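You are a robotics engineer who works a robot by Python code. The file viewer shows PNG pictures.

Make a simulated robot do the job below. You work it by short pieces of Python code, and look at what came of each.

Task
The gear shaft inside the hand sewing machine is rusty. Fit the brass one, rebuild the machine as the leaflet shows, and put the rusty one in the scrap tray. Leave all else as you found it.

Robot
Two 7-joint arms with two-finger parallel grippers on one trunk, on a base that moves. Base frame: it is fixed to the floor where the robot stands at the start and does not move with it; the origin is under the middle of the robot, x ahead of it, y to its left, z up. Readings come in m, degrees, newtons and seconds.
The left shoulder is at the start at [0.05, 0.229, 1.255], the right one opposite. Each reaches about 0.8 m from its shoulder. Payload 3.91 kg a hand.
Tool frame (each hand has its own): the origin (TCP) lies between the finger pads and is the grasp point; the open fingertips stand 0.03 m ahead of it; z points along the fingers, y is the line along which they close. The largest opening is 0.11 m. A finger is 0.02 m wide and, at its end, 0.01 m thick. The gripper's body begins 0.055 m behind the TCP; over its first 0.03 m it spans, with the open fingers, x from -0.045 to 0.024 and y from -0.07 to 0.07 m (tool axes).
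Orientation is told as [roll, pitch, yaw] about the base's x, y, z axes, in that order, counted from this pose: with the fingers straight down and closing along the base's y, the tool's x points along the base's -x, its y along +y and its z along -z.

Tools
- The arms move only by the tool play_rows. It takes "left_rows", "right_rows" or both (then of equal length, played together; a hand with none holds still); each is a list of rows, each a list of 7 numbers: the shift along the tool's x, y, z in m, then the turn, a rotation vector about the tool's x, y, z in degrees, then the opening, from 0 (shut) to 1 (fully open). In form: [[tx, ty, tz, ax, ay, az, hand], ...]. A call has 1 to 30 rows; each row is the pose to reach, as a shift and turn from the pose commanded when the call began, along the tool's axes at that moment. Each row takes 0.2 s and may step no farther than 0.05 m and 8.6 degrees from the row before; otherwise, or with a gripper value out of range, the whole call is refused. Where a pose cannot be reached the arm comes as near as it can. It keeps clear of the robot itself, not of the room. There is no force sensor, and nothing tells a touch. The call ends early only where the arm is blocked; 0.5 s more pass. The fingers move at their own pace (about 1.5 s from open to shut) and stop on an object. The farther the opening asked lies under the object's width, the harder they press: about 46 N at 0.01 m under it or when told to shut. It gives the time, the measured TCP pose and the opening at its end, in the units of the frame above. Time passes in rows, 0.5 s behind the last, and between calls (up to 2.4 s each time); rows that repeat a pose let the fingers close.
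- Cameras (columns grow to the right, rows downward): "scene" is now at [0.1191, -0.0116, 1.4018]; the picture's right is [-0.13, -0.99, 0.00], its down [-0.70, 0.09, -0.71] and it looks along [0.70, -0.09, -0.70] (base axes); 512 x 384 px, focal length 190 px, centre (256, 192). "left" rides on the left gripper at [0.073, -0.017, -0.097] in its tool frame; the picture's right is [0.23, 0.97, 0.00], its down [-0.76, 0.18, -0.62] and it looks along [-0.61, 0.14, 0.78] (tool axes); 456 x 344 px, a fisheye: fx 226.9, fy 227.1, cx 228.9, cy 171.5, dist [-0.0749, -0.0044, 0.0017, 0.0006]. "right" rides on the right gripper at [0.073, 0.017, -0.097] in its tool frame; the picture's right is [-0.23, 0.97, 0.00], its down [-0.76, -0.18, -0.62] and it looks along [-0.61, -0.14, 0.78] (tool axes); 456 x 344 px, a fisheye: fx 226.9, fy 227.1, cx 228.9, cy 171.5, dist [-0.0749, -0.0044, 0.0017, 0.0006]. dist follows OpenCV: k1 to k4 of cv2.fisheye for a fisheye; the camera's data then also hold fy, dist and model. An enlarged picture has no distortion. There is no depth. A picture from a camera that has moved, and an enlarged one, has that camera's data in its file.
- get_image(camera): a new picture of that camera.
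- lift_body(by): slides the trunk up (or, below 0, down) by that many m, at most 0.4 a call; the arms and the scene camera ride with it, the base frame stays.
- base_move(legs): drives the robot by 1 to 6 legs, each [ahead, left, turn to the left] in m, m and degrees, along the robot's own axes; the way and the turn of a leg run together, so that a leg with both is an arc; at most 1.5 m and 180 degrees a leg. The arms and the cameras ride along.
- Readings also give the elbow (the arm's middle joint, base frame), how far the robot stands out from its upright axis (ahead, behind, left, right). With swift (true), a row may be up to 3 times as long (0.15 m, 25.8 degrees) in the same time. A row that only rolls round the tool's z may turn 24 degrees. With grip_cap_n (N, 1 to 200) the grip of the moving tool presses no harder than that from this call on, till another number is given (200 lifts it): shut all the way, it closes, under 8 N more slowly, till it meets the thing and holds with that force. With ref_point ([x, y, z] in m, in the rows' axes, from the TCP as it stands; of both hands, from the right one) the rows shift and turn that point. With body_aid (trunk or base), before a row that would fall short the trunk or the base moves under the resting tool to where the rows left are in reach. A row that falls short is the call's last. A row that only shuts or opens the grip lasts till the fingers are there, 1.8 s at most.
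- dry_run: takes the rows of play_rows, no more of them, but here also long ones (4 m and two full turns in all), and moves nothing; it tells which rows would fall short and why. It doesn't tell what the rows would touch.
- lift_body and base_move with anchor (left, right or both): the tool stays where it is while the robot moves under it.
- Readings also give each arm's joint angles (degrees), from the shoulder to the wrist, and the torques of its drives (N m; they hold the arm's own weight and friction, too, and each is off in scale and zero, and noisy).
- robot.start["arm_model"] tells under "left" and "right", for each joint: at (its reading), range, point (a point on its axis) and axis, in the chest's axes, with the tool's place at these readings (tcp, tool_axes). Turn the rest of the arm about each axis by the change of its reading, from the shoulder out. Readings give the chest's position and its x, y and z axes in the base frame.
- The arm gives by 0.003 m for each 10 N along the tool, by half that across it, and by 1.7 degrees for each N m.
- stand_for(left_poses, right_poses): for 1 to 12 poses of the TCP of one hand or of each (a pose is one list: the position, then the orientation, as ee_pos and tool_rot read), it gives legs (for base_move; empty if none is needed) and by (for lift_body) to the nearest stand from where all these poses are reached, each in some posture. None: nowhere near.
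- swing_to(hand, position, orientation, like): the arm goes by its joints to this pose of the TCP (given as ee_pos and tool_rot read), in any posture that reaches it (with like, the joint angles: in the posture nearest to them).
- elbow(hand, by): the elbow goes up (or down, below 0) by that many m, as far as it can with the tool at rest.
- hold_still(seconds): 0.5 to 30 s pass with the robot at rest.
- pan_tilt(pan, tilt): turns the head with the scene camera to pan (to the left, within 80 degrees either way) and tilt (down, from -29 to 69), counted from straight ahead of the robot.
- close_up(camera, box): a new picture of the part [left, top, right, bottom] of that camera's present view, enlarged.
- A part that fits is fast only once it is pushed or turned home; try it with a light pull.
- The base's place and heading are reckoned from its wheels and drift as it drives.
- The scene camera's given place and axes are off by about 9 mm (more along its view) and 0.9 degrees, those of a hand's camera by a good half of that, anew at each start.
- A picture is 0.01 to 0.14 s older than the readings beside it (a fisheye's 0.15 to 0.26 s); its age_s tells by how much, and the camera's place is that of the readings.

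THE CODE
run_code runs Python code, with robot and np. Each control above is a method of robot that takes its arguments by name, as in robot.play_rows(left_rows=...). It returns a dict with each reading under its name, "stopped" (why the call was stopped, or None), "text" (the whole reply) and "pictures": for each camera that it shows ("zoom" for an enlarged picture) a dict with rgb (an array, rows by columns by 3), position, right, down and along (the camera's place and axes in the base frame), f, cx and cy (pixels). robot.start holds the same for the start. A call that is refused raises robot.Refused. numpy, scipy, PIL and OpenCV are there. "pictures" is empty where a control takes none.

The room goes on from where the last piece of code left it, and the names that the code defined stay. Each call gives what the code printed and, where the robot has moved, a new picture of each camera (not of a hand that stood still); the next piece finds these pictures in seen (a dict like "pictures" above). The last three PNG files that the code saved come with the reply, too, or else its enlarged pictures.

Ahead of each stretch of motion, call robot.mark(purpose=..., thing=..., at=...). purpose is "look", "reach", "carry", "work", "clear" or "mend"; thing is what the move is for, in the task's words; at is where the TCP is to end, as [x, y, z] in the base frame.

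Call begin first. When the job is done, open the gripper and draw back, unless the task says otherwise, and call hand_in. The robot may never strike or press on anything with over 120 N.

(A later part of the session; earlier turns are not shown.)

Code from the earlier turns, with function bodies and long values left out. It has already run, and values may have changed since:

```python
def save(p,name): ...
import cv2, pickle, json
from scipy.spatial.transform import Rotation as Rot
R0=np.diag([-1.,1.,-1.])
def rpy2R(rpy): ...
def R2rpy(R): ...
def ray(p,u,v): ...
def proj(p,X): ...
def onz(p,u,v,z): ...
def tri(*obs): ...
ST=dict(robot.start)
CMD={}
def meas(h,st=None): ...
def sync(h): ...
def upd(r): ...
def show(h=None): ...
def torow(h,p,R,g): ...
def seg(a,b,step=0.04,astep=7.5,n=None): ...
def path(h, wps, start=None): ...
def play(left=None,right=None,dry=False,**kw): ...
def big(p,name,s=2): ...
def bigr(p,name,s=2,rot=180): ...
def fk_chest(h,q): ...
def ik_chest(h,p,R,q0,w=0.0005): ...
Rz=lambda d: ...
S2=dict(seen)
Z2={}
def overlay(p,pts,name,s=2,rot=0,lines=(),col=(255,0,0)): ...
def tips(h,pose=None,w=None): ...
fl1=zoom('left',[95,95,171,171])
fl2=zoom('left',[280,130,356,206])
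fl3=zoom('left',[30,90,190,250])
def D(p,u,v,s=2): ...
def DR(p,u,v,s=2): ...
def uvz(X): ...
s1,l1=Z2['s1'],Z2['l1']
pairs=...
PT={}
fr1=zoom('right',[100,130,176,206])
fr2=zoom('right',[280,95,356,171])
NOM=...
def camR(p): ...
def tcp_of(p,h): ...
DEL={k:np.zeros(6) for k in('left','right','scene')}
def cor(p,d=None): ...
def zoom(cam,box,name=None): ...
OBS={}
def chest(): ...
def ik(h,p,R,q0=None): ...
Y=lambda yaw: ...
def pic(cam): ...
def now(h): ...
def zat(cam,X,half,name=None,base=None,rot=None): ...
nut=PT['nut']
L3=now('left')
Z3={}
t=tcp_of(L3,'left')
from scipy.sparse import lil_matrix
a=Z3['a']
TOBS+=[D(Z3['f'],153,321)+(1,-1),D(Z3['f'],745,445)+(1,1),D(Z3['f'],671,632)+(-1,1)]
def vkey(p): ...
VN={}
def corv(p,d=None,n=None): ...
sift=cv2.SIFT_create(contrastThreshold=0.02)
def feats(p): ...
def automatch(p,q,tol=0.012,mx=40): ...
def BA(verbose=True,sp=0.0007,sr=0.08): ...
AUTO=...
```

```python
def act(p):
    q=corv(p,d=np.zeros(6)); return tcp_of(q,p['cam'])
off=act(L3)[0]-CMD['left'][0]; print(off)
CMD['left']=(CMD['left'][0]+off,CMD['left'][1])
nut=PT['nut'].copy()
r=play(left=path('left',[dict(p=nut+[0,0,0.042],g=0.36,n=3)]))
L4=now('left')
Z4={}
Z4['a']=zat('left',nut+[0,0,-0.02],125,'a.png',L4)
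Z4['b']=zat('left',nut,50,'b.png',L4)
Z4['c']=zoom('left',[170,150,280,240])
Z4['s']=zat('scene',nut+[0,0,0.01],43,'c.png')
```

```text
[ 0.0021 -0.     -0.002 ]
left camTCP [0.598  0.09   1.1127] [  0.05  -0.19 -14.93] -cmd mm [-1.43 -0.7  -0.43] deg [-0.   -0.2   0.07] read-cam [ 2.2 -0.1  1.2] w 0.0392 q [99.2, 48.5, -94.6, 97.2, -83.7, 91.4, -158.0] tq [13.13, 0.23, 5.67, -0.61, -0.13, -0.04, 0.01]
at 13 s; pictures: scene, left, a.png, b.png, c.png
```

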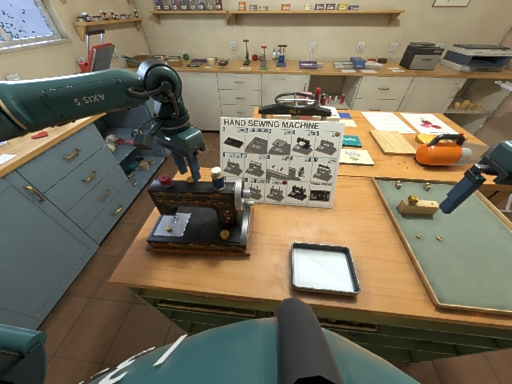

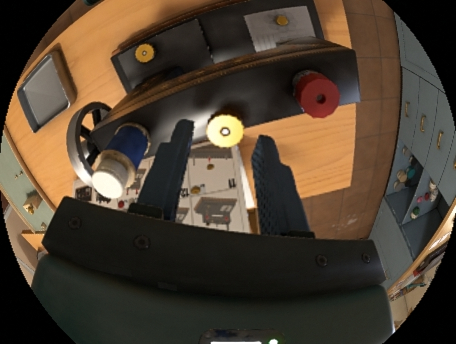

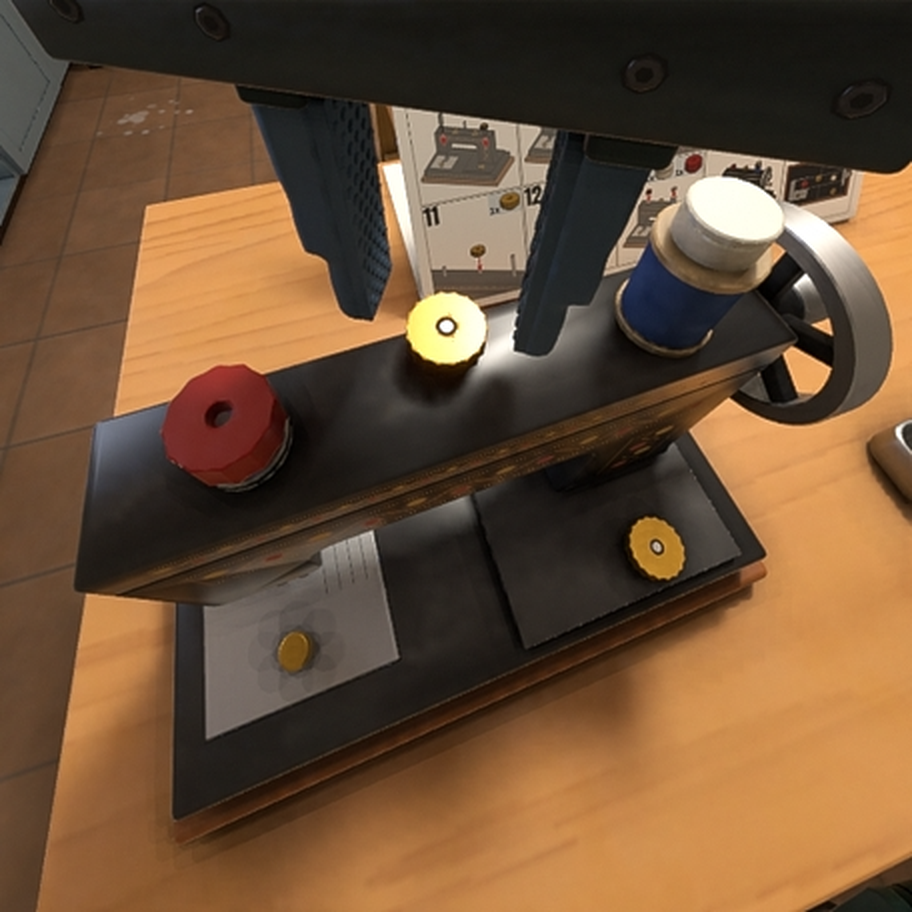

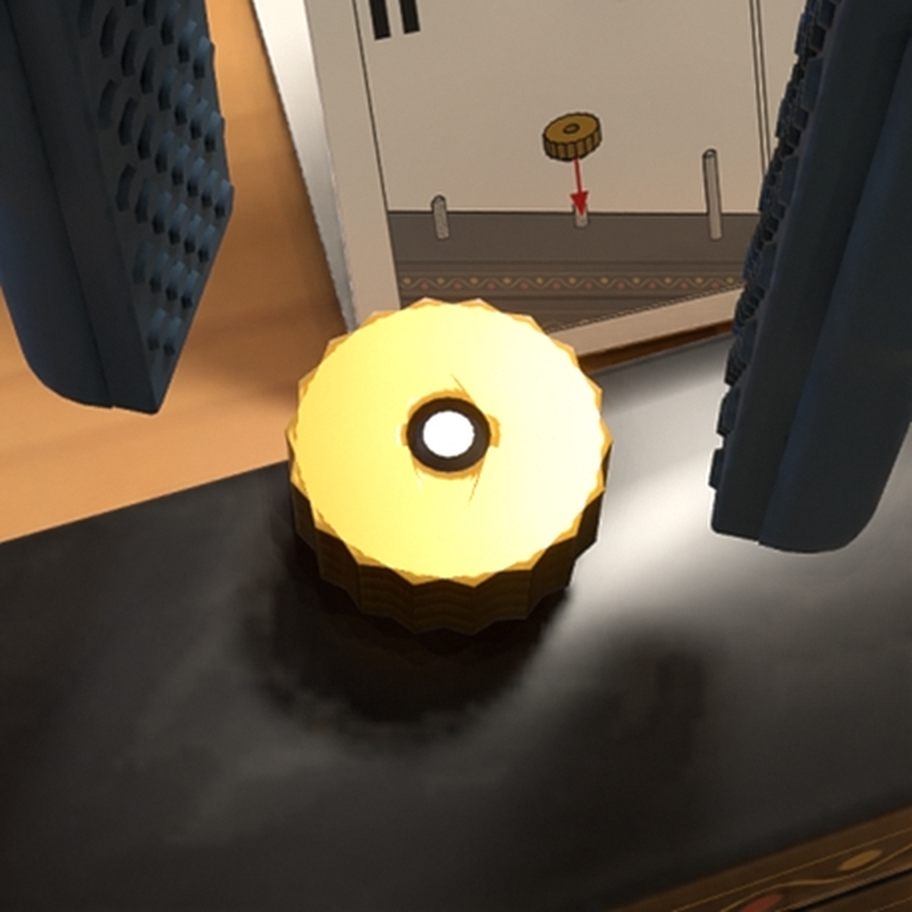

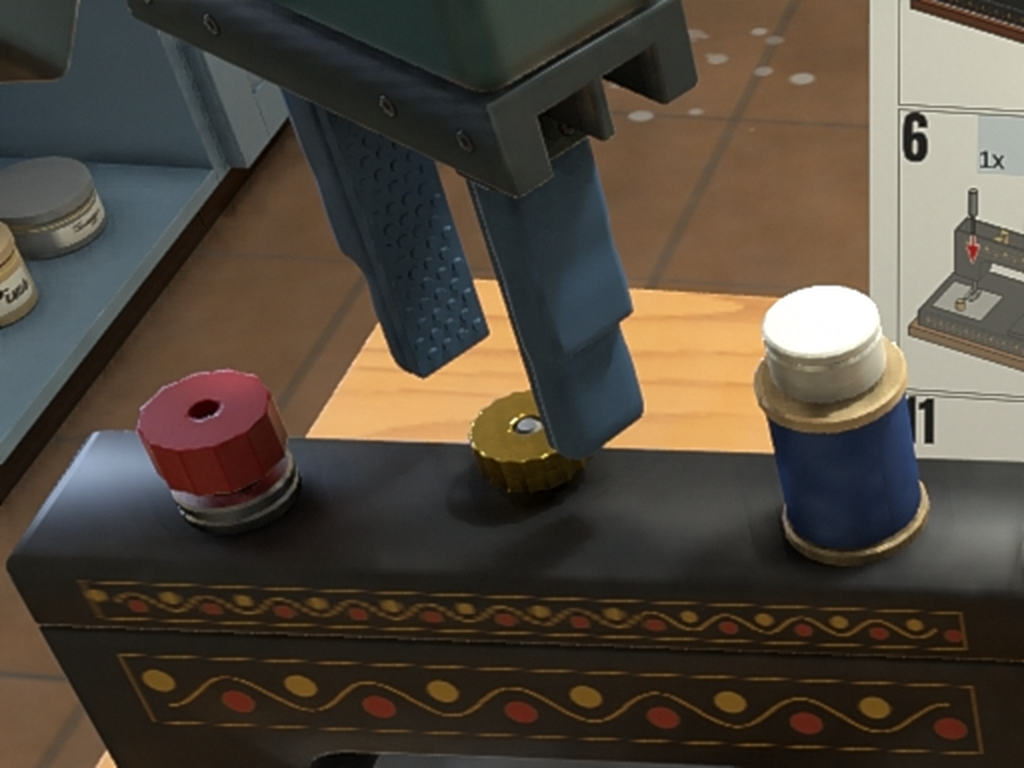

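```python
a=Z4['a']
for k,uv in dict(red=(218,414),cap=(735,207),bnut=(657,547),np1=(206,738),np2=(399,659),fp1=(526,648),fp2=(742,553),npk=(293,651),tbl=(146,206)).items(): OBS[k].append(DR(a,*uv))
OBS['nut'].append(DR(Z4['b'],448.5,433.5)); OBS['nut'].append(D(Z4['s'],529,426))
OBS['red'].append(D(Z4['s'],204,409)); OBS['cap'].append(D(Z4['s'],822,321))
TOBS+=[DR(Z4['b'],158,414)+(1,1),DR(Z4['b'],234,207)+(-1,1),DR(Z4['b'],710,530)+(1,-1)]
for p,q in [(Z4['c'],Z3['c']),(Z4['b'],Z3['f']),(Z4['c'],l1),(Z4['s'],s1),(Z4['a'],Z3['a']),(Z4['s'],l1)]:
    m=automatch(p,q,mx=20); print(len(m),end=' '); AUTO+=m
BA()
t=act(L4); print('TCP',t[0],R2rpy(t[1]),'nut in tool',t[1].T@(PT['nut']-t[0]))
def circ(c,r,n=(0,0,1),k=40):
    n=np.array(n,float); a=np.cross(n,[1,0.3,0.1]); a/=np.linalg.norm(a); b=np.cross(n,a)
    return [np.array(c)+r*(np.cos(t)*a+np.sin(t)*b) for t in np.linspace(0,2*np.pi,k)]
nut=PT['nut']
overlay(corv(Z4['b']),[nut],'a.png',rot=180,lines=[circ(nut,0.012),circ(nut-[0,0,0.008],0.012)])
overlay(corv(Z4['s']),[nut]+tips('left',t),'b.png',lines=[circ(nut,0.012),circ(nut-[0,0,0.008],0.012)])
```

```text
20 20 20 20 20 20 left mm [ 2.41 -1.25  4.63] deg [-0.17  0.06  0.06] sd [0.4 0.4 0.6] [0.14 0.14 0.08]
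right mm [ 5.91 -0.96  6.56] deg [-0.35  0.25 -0.42] sd [0.8 0.5 0.5] [0.18 0.28 0.11]
scene mm [-0.12  1.91  9.15] deg [ 0.62 -0.03  0.32] sd [1.5 1.3 1.2] [0.16 0.14 0.1 ]
left [ 0.3768 -0.0448  1.3968] [0.3 0.1 0.6] [ 0.05 -0.06 -0.01]
left [0.5213 0.0909 1.2804] [-0.8 -0.2 -0.9] [-0.04  0.11 -0.02]
left [0.5225 0.0926 1.2091] [0.4 0.1 0.2] [ 0.02 -0.04  0.03]
right [ 0.5619 -0.5068  1.2543] [ 0.  -0.1  0.2] [-0.   -0.02 -0.01]
scene [ 0.288  -0.2021  1.4051] [-0.2 -0.  -0.3] [-0.01 -0.01 -0.02]
scene [ 0.2882 -0.202   1.4035] [-0.2  0.   0.3] [-0.01 -0.    0.01]
scene [ 0.2882 -0.202   1.4061] [ 0.4 -0.  -0.1] [0.03 0.01 0.01]
nut [0.5989 0.0907 1.0709] [0.1 0.4 0.5 0.4 0.2 0.3]
red [0.5685 0.1493 1.0838] [0.8 0.4 0.3 0.1 0.2]
cap [0.608  0.0151 1.1127] [0.2 0.8 1.1 0.4 0.6]
bnut [ 0.5524 -0.0116  0.9303] [0.2 0.3 0.  0.1]
np1 [0.4907 0.1979 0.9064] [0.5 0.6 0.3 0.6]
np2 [0.5144 0.114  0.9087] [0.2 0.7 0.5 0.1]
np3 [0.5965 0.1377 0.9097] [0.1 0.1]
fp1 [0.5169 0.0552 0.9146] [0.2 0.5 1.2 0.3]
fp2 [ 0.5499 -0.0593  0.9159] [0.5 0.5 1.3 0.2]
seamL [0.5318 0.1847 1.0405] [0.6 1.4]
seamR [ 0.597  -0.0316  1.0386] [0.6 0.6]
npk [0.5191 0.1608 0.9218] [0.2 0.3 0.2 0. ]
tbl [0.8518 0.3682 0.8663] [0.7 0.1 0.6 0.5]
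median px 0.06090399796185998 finger [-0.3882  0.6636] tipres [ 0.2 -0.6 -0.2  0.3  0.   0.7  0.1 -1.8  0.3  0.4  0.3  0.2 -1.1 -0.8
  0.8  0.2  0.1  0.3 -1.1  0.4  0.1  1.1  0.3 -0.3  0.5  0.7  0.2 -0.4]
TCP [0.5984 0.0902 1.1129] [  0.0827  -0.2184 -14.8996] nut in tool [-0.0002  0.0005  0.042 ]
at 13 s; pictures: a.png, b.png
```

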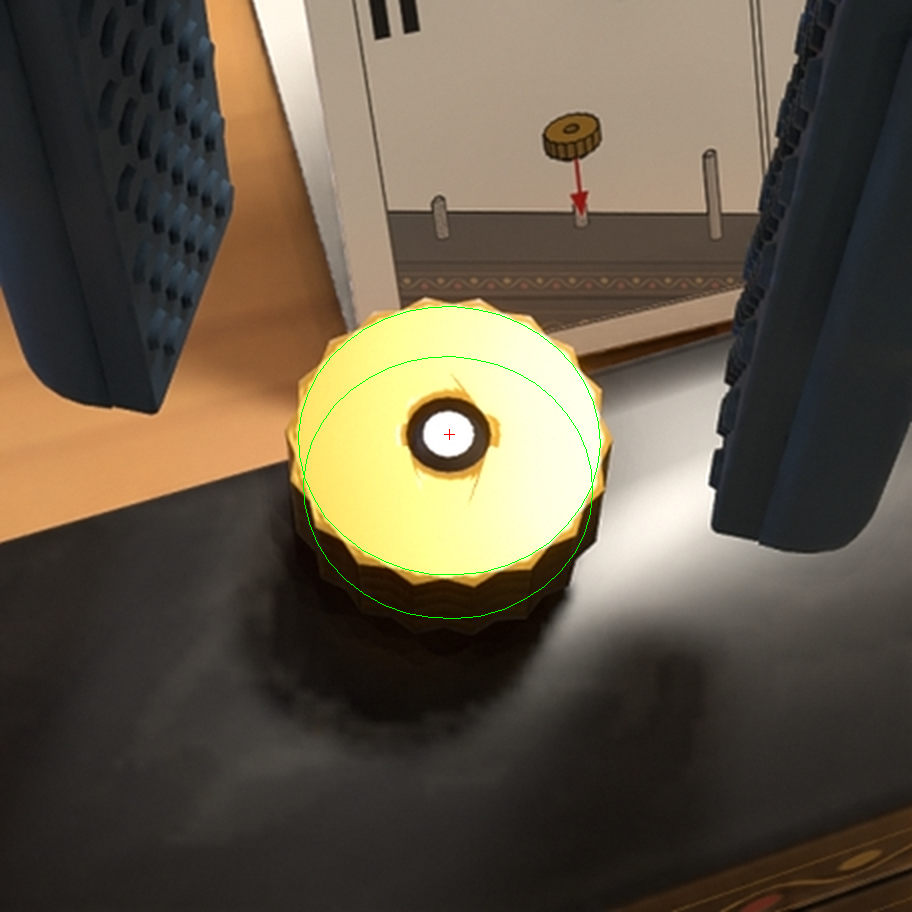

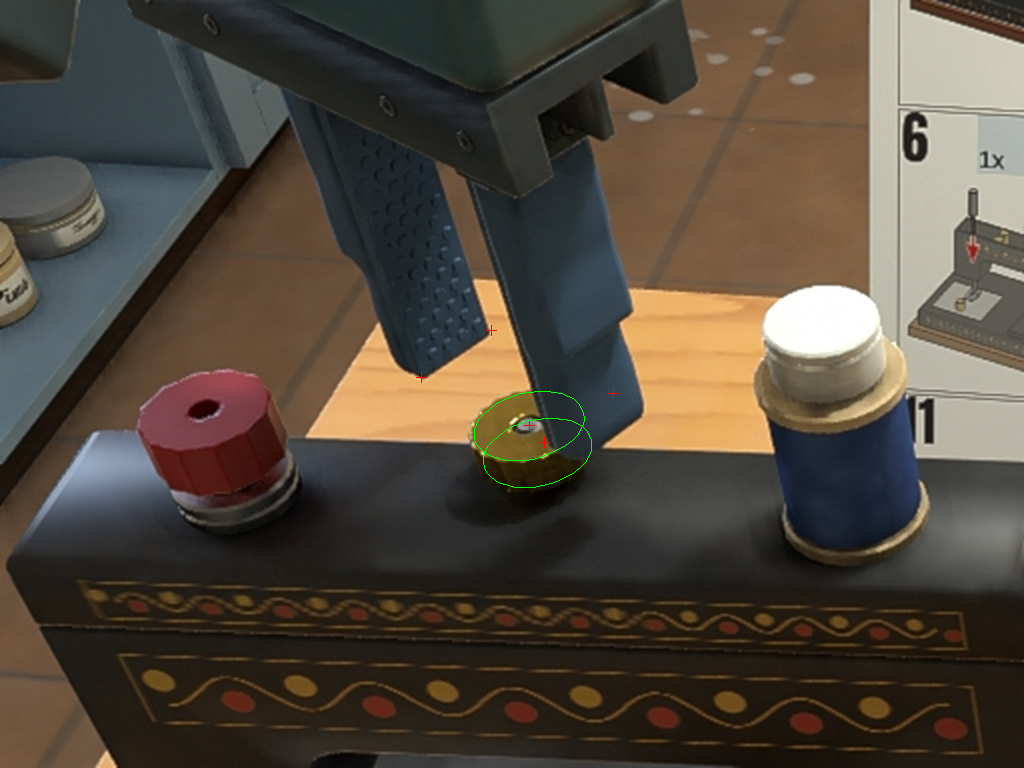

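```python
CMD['left']=(act(L4)[0],CMD['left'][1])
nut=PT['nut'].copy(); NUT0=nut.copy()
pg=nut+[0,0,0.0222]
r=play(left=path('left',[dict(p=pg,n=2),dict(g=0.0,n=1)]),grip_cap_n=35)
L5=now('left'); Z5={'b':zat('left',nut,50,'a.png',L5),'s':zat('scene',nut+[0,0,0.01],43)}
if not r['stopped'] and 0.02<ST['left_gripper_width']<0.028:
    robot.mark(purpose='work',thing='thumb nut of the top cover',at=list(map(float,pg+[0,0,0.001])))
    r=play(left=path('left',[dict(p=pg+[0,0,0.001],R=Y(105),astep=15)]))
    L6=now('left'); Z6={'b':zat('left',nut,50,'b.png',L6),'s':zat('scene',nut+[0,0,0.01],43,'c.png')}
```

```text
left camTCP [0.5978 0.0911 1.0944] [  0.04  -0.17 -14.87] -cmd mm [-1.16  0.45  1.32] deg [-0.01 -0.18  0.13] read-cam [1.4 0.3 1. ] w 0.0248 q [97.3, 48.7, -95.3, 97.5, -85.3, 89.4, -157.9] tq [13.19, 0.26, 5.69, -0.6, 0.07, 0.03, -0.03]
left camTCP [0.5999 0.0924 1.0954] [  0.01  -0.01 105.09] -cmd mm [0.95 1.74 1.3 ] deg [0.   0.02 0.09] read-cam [-0.9 -0.7  0.3] w 0.0248 q [98.7, 48.5, -97.4, 97.4, -84.4, 88.5, -38.1] tq [15.12, -0.74, 8.04, -0.97, 0.06, -0.5, 0.03]
at 17 s; pictures: scene, left, a.png, b.png, c.png
```

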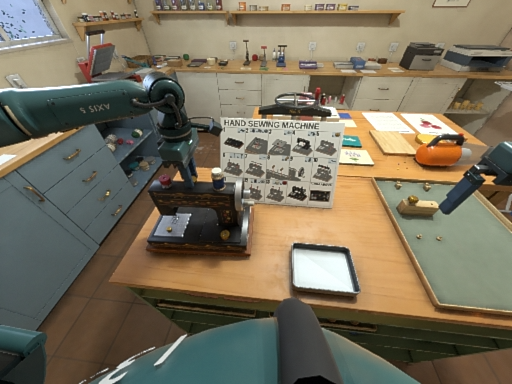

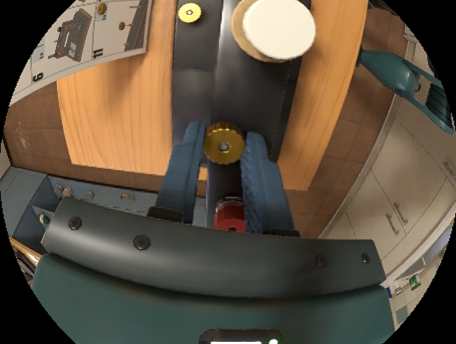

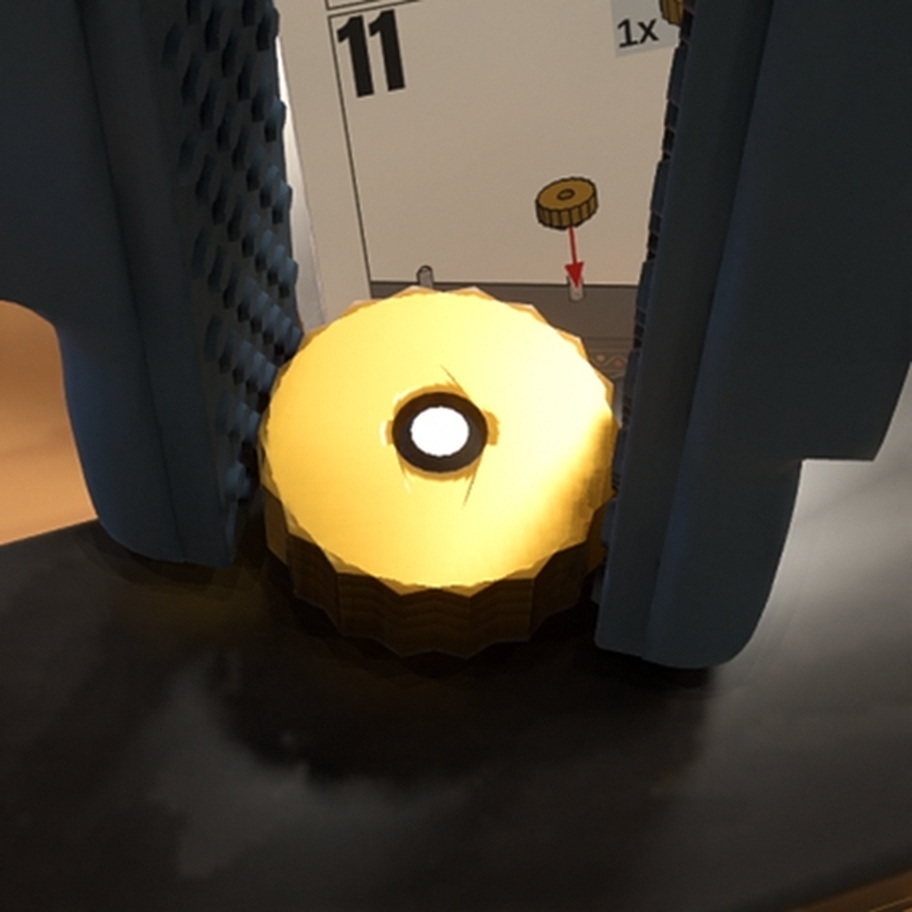

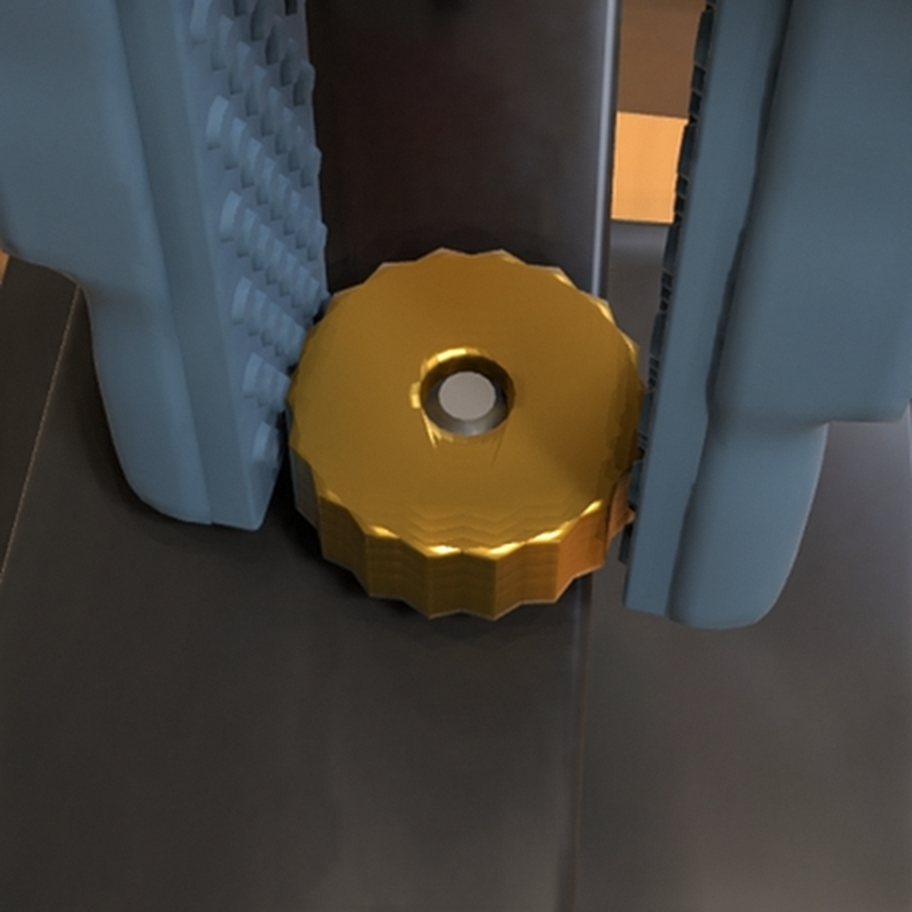

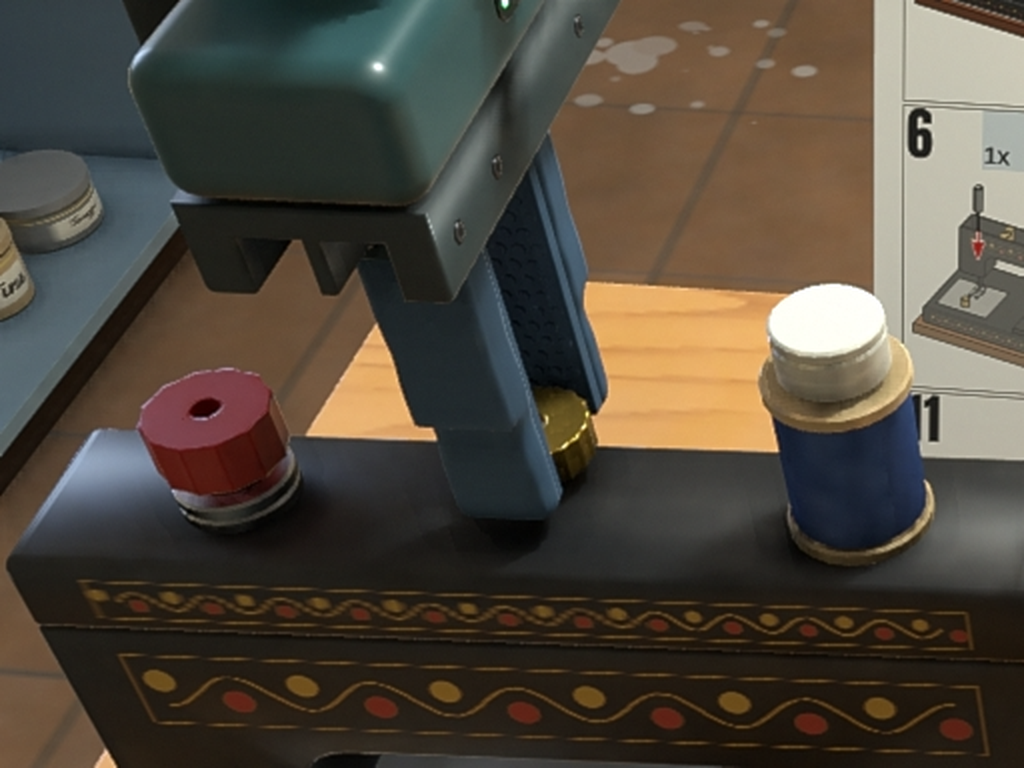

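```python
robot.mark(purpose='work',thing='thumb nut of the top cover',at=list(map(float,pg+[0,0,0.002])))
r=play(left=path('left',[dict(p=pg+[0,0,0.0015],R=Y(205),astep=20),dict(p=pg+[0,0,0.002],R=Y(305),astep=20)]))
L7=now('left'); Z7={'b':zat('left',nut,50,'b.png',L7),'s':zat('scene',nut+[0,0,0.01],43,'c.png')}
```

```text
left camTCP [0.5983 0.0912 1.0958] [ -0.02  -0.29 -55.11] -cmd mm [-0.66  0.5   0.65] deg [-0.25 -0.15 -0.11] read-cam [ 0.6 -0.7 -0.2] w 0.0248 q [103.0, 48.1, -103.0, 97.5, -81.8, 85.5, 161.4] tq [16.9, -0.64, 8.18, -2.01, -0.25, 0.09, 0.08]
at 19 s; pictures: scene, left, b.png, c.png
```

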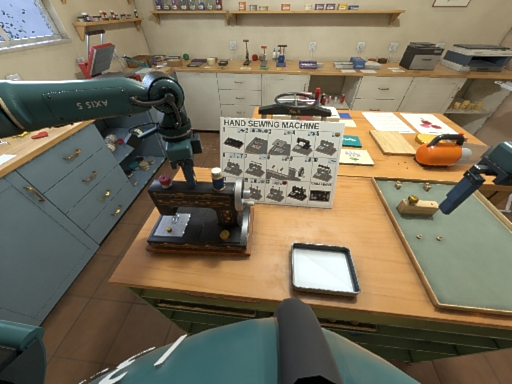

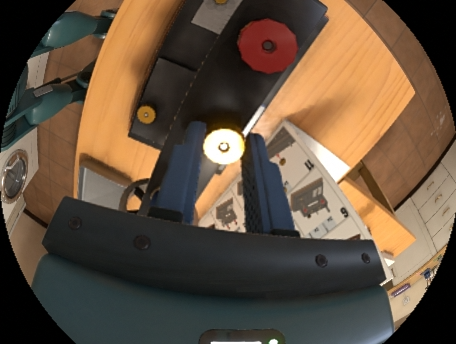

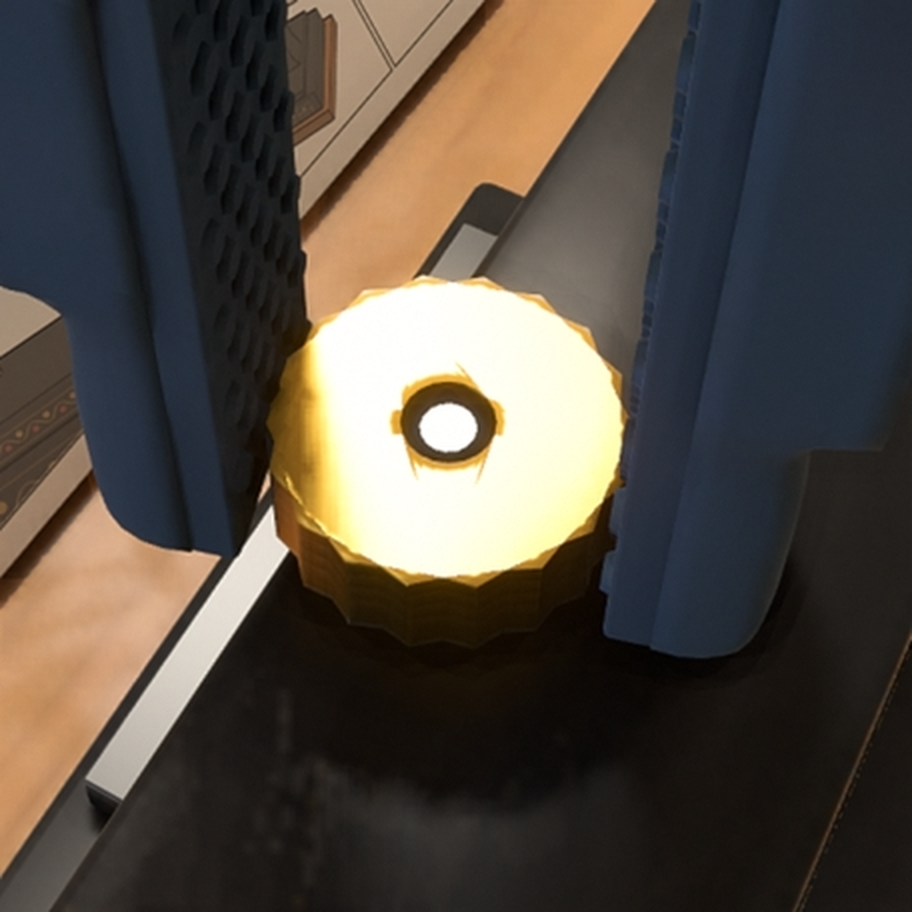

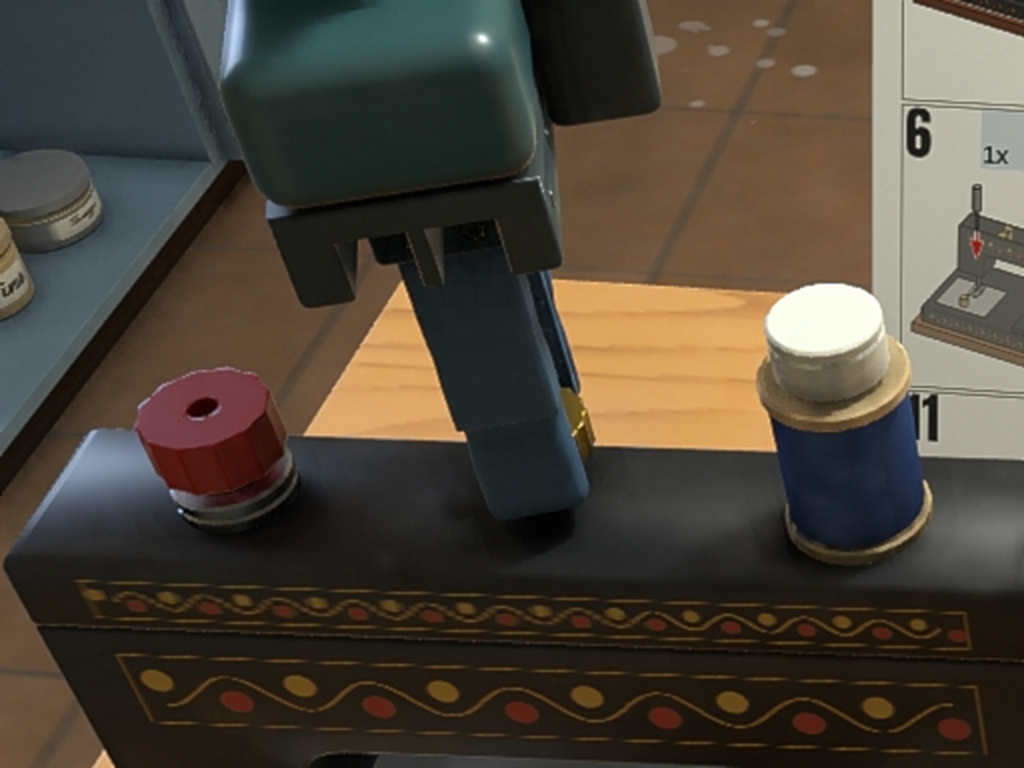

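```python
r=play(left=path('left',[dict(p=pg+[0,0,0.005],n=1)]))
L8=now('left'); Z8={'b':zat('left',nut,50,'b.png',L8),'s':zat('scene',nut+[0,0,0.01],43,'c.png')}
```

```text
left camTCP [0.5983 0.0912 1.0958] [ -0.12  -0.29 -55.1 ] -cmd mm [-0.59  0.52 -2.28] deg [-0.3  -0.06 -0.1 ] read-cam [ 0.7 -0.7 -0.2] w 0.0248 q [103.0, 48.1, -103.0, 97.5, -81.7, 85.6, 161.4] tq [18.83, 0.3, 9.86, -2.39, -0.32, 0.29, -0.08]
at 20 s; pictures: scene, b.png, c.png
```

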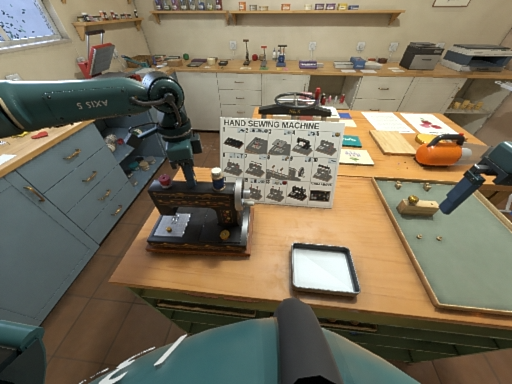

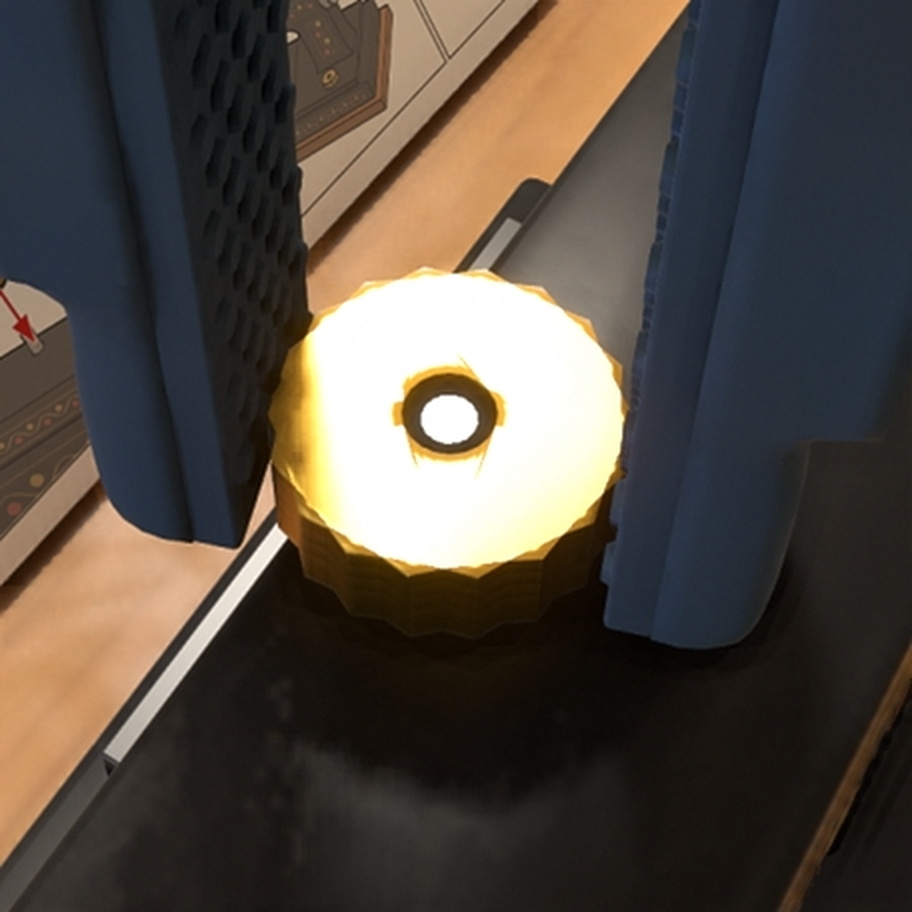

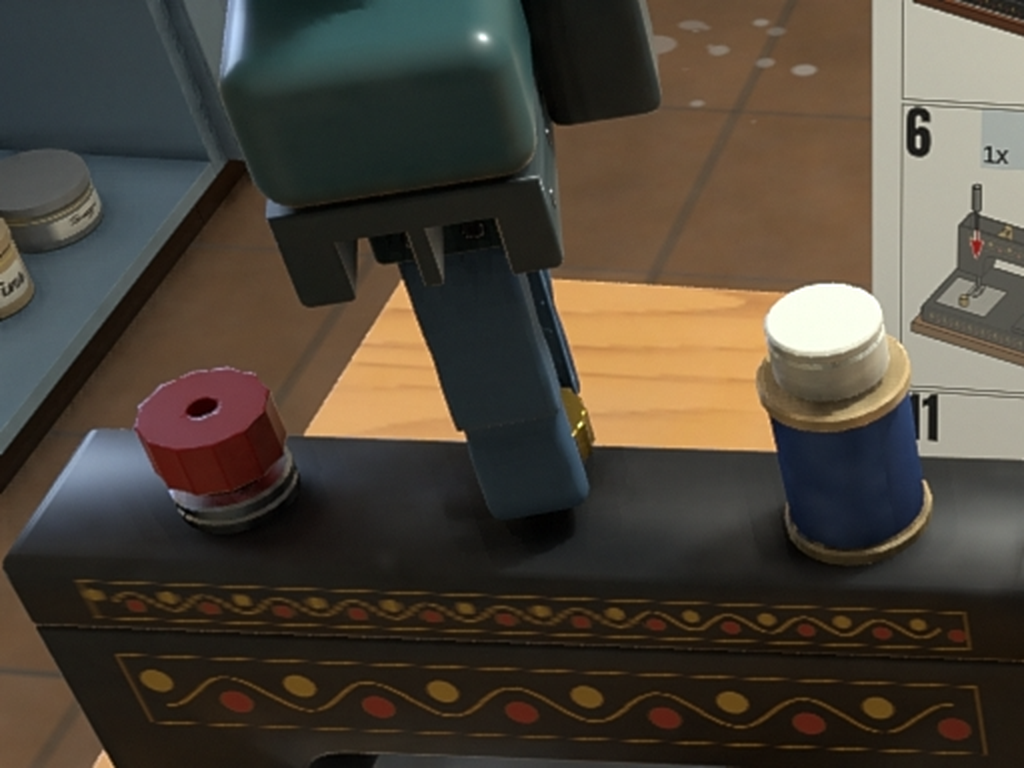

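```python
def spin(p0,p1,y0,y1,g,astep=23):
    n=int(np.ceil(abs(y1-y0)/astep)); return [(np.array(p0)+(np.array(p1)-p0)*i/n,Y(y0+(y1-y0)*i/n),g) for i in range(1,n+1)]
p1=pg+[0,0,0.001]
robot.mark(purpose='work',thing='thumb nut of the top cover',at=list(map(float,pg+[0,0,0.004])))
P=[(p1,Y(305),0.0),(p1,Y(305),0.34)]+spin(p1,p1,305,-15,0.34)+[(p1,Y(-15),0.0)]
r=play(left=P); print(ST['left_gripper_width'],ST['left_joint angles'],ST['left_joint torques'])
if not r['stopped']:
    r=play(left=spin(p1,pg+[0,0,0.0035],-15,105,0.0,astep=20))
    L9=now('left'); Z9={'b':zat('left',nut,50,'b.png',L9),'s':zat('scene',nut+[0,0,0.01],43,'c.png')}
```

```text
0.0246 [95.2, 48.8, -93.3, 97.3, -86.3, 90.1, -158.3] [13.03, 0.42, 5.8, -0.63, 0.01, 0.03, 0.0]
left camTCP [0.5983 0.0914 1.0979] [  0.03   0.22 105.13] -cmd mm [-0.62  0.73  1.31] deg [-0.22 -0.03  0.13] read-cam [ 0.  -0.5 -0.3] w 0.0246 q [97.0, 48.8, -95.4, 97.6, -85.4, 89.1, -38.0] tq [15.15, -0.47, 7.54, -1.45, -0.27, 0.14, 0.05]
at 26 s; pictures: scene, left, b.png, c.png
```

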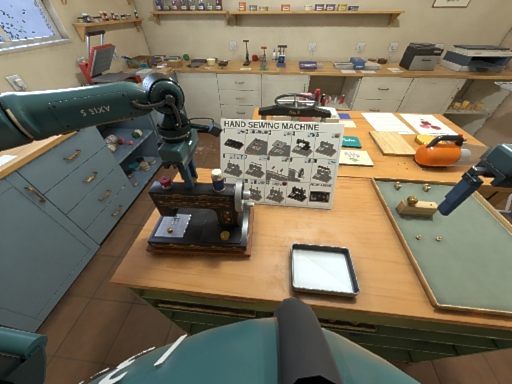

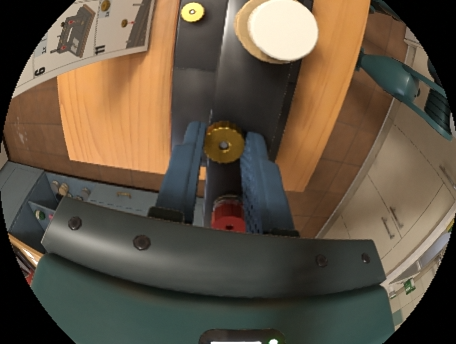

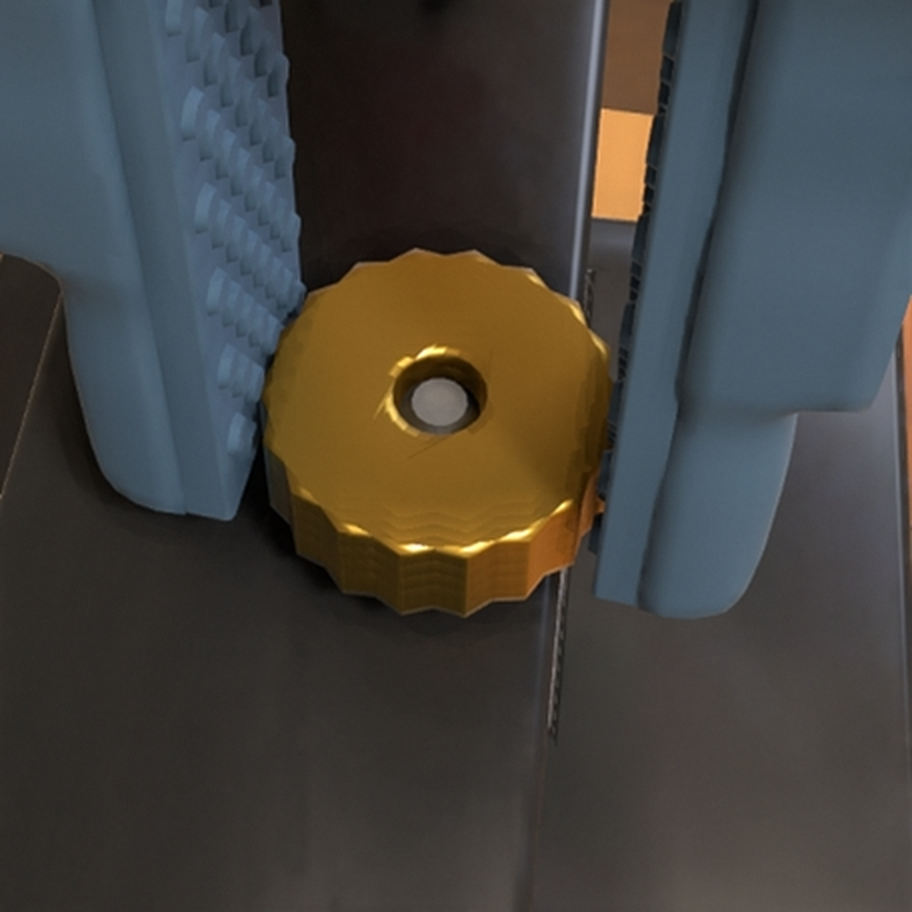

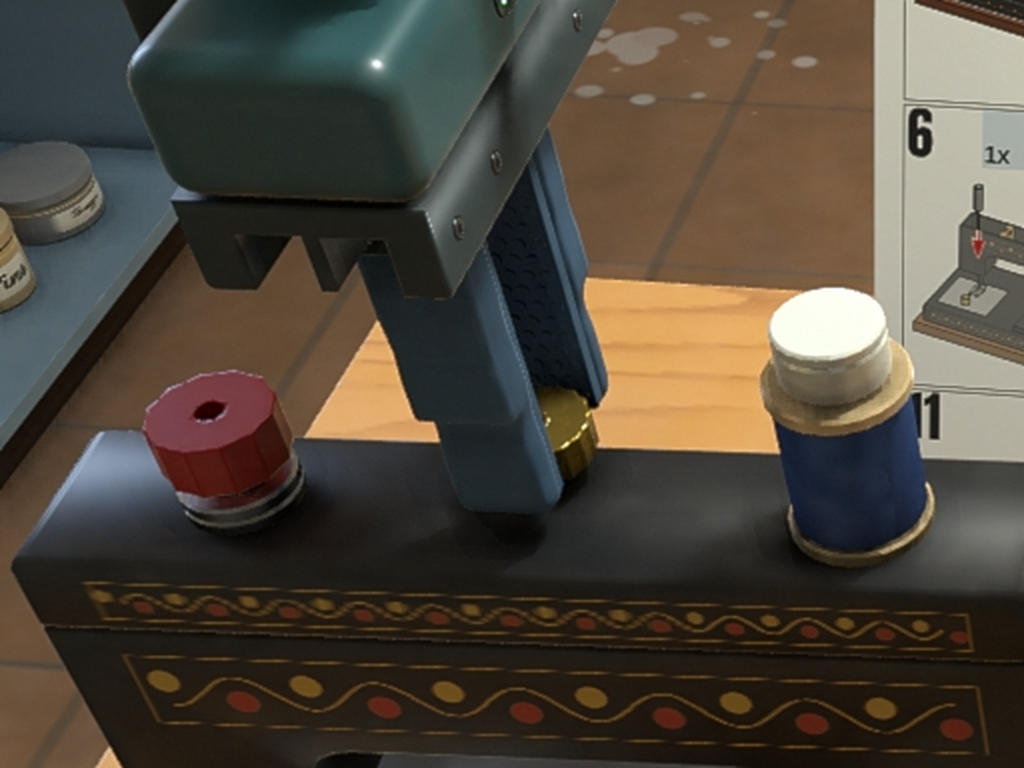

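```python
Z9['b2']=zat('left',nut,50,'a.png')
r=play(left=spin(pg+[0,0,0.0035],pg+[0,0,0.0048],105,305,0.0,astep=20))
print(ST['left_joint torques'])
```

```text
[15.37, -1.13, 7.86, -1.43, -0.09, -0.41, 0.02]
at 29 s; pictures: scene, left, a.png
```

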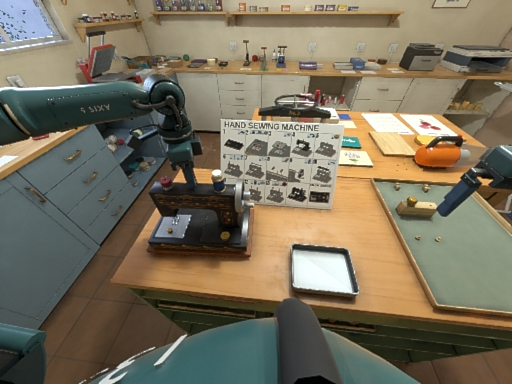

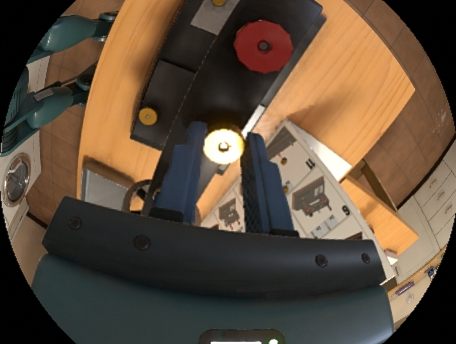

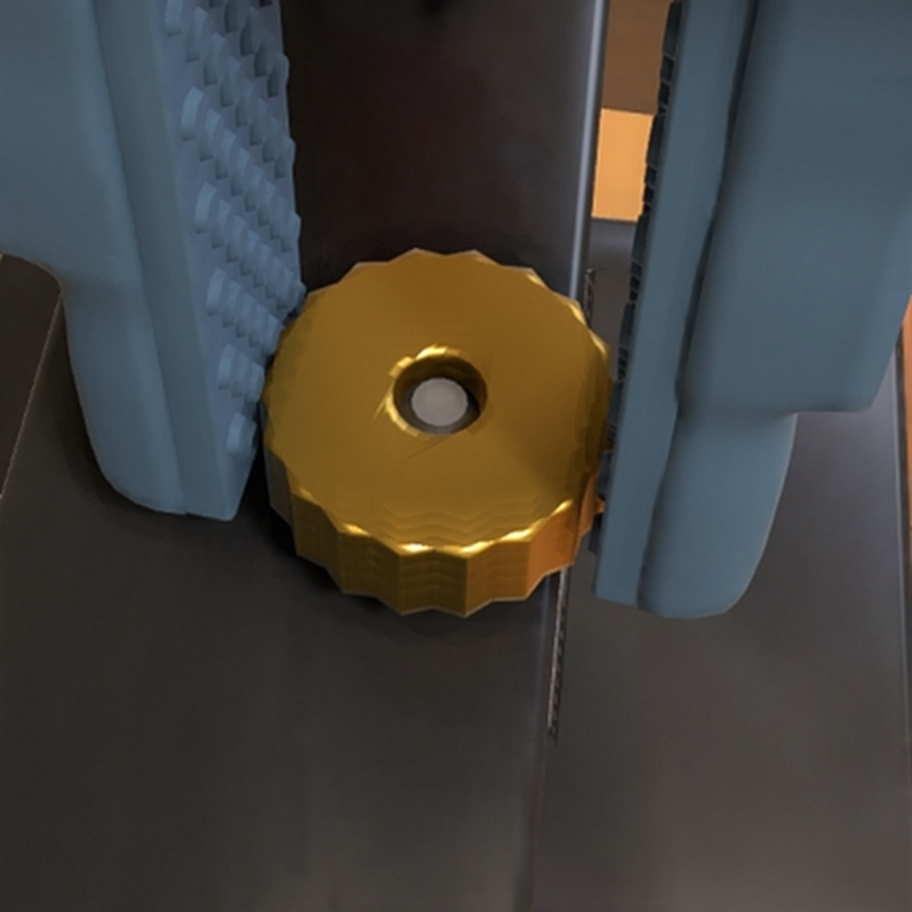

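```python
L10=now('left'); Z10={'b':zat('left',nut,50,'b.png',L10),'s':zat('scene',nut+[0,0,0.01],43,'c.png')}
```

```text
left camTCP [0.5992 0.0923 1.0976] [ -0.15   0.05 -55.08] -cmd mm [ 0.27  1.67 -0.32] deg [-0.04  0.15 -0.08] read-cam [-1.9 -0.9  1.2] w 0.0241 q [99.8, 48.4, -99.6, 97.3, -83.7, 87.2, 161.7] tq [15.37, -1.13, 7.86, -1.43, -0.09, -0.41, 0.02]
at 29 s; pictures: b.png, c.png
```

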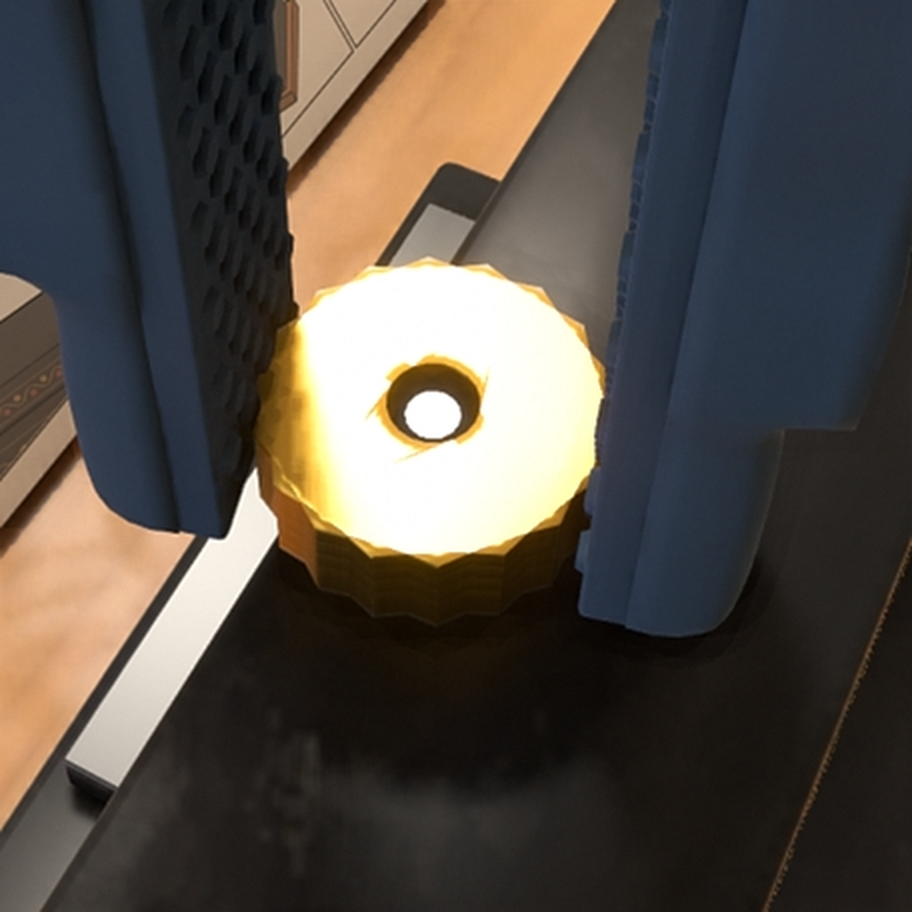

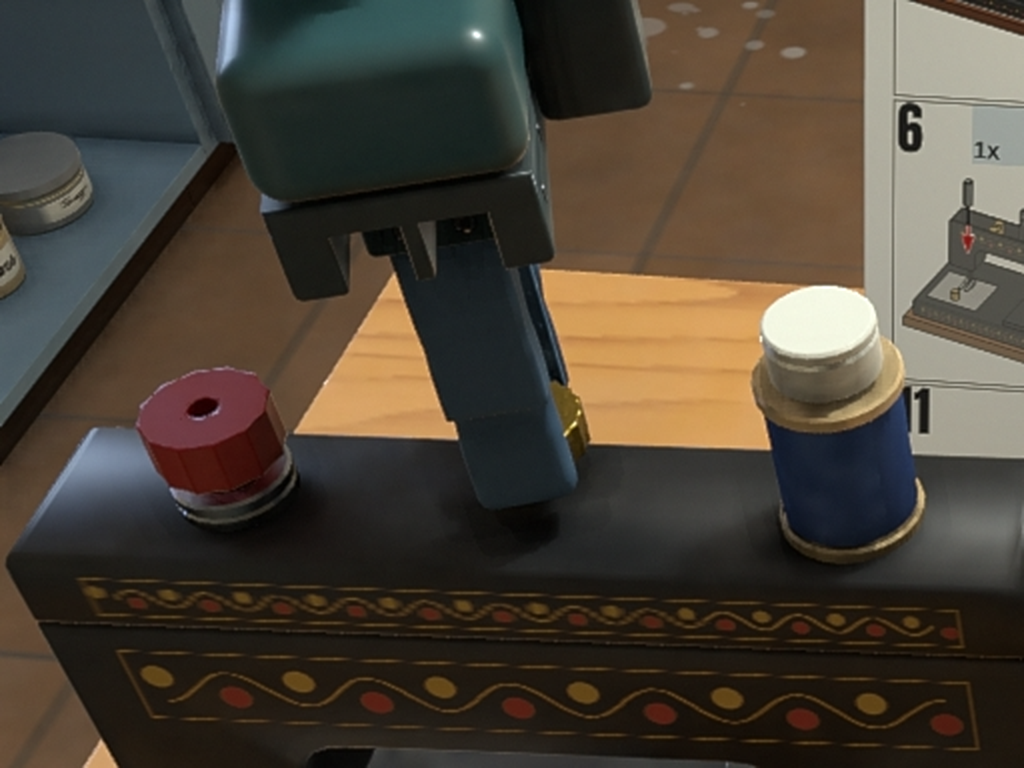

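```python
def settle(t=0.5): upd(robot.hold_still(seconds=t))
r=play(left=path('left',[dict(p=pg+[0,0,0.0075],n=1)]))
L11=now('left'); Z11={'b':zat('left',nut,50,'b.png',L11)}; print(ST['chest position'],ST['trunk travel left (down, up)'])
```

```text
left camTCP [0.5992 0.0923 1.0976] [ -0.2    0.12 -55.13] -cmd mm [ 0.29  1.67 -3.02] deg [-0.02  0.23 -0.13] read-cam [-1.9 -0.9  1.2] w 0.0241 q [99.9, 48.4, -99.5, 97.4, -83.6, 87.3, 161.7] tq [19.03, -1.1, 10.02, -1.46, 0.08, -0.09, -0.05]
[0.1747, -0.2382, 1.2673] [-0.486, 0.017]
at 29 s; pictures: scene, b.png
```

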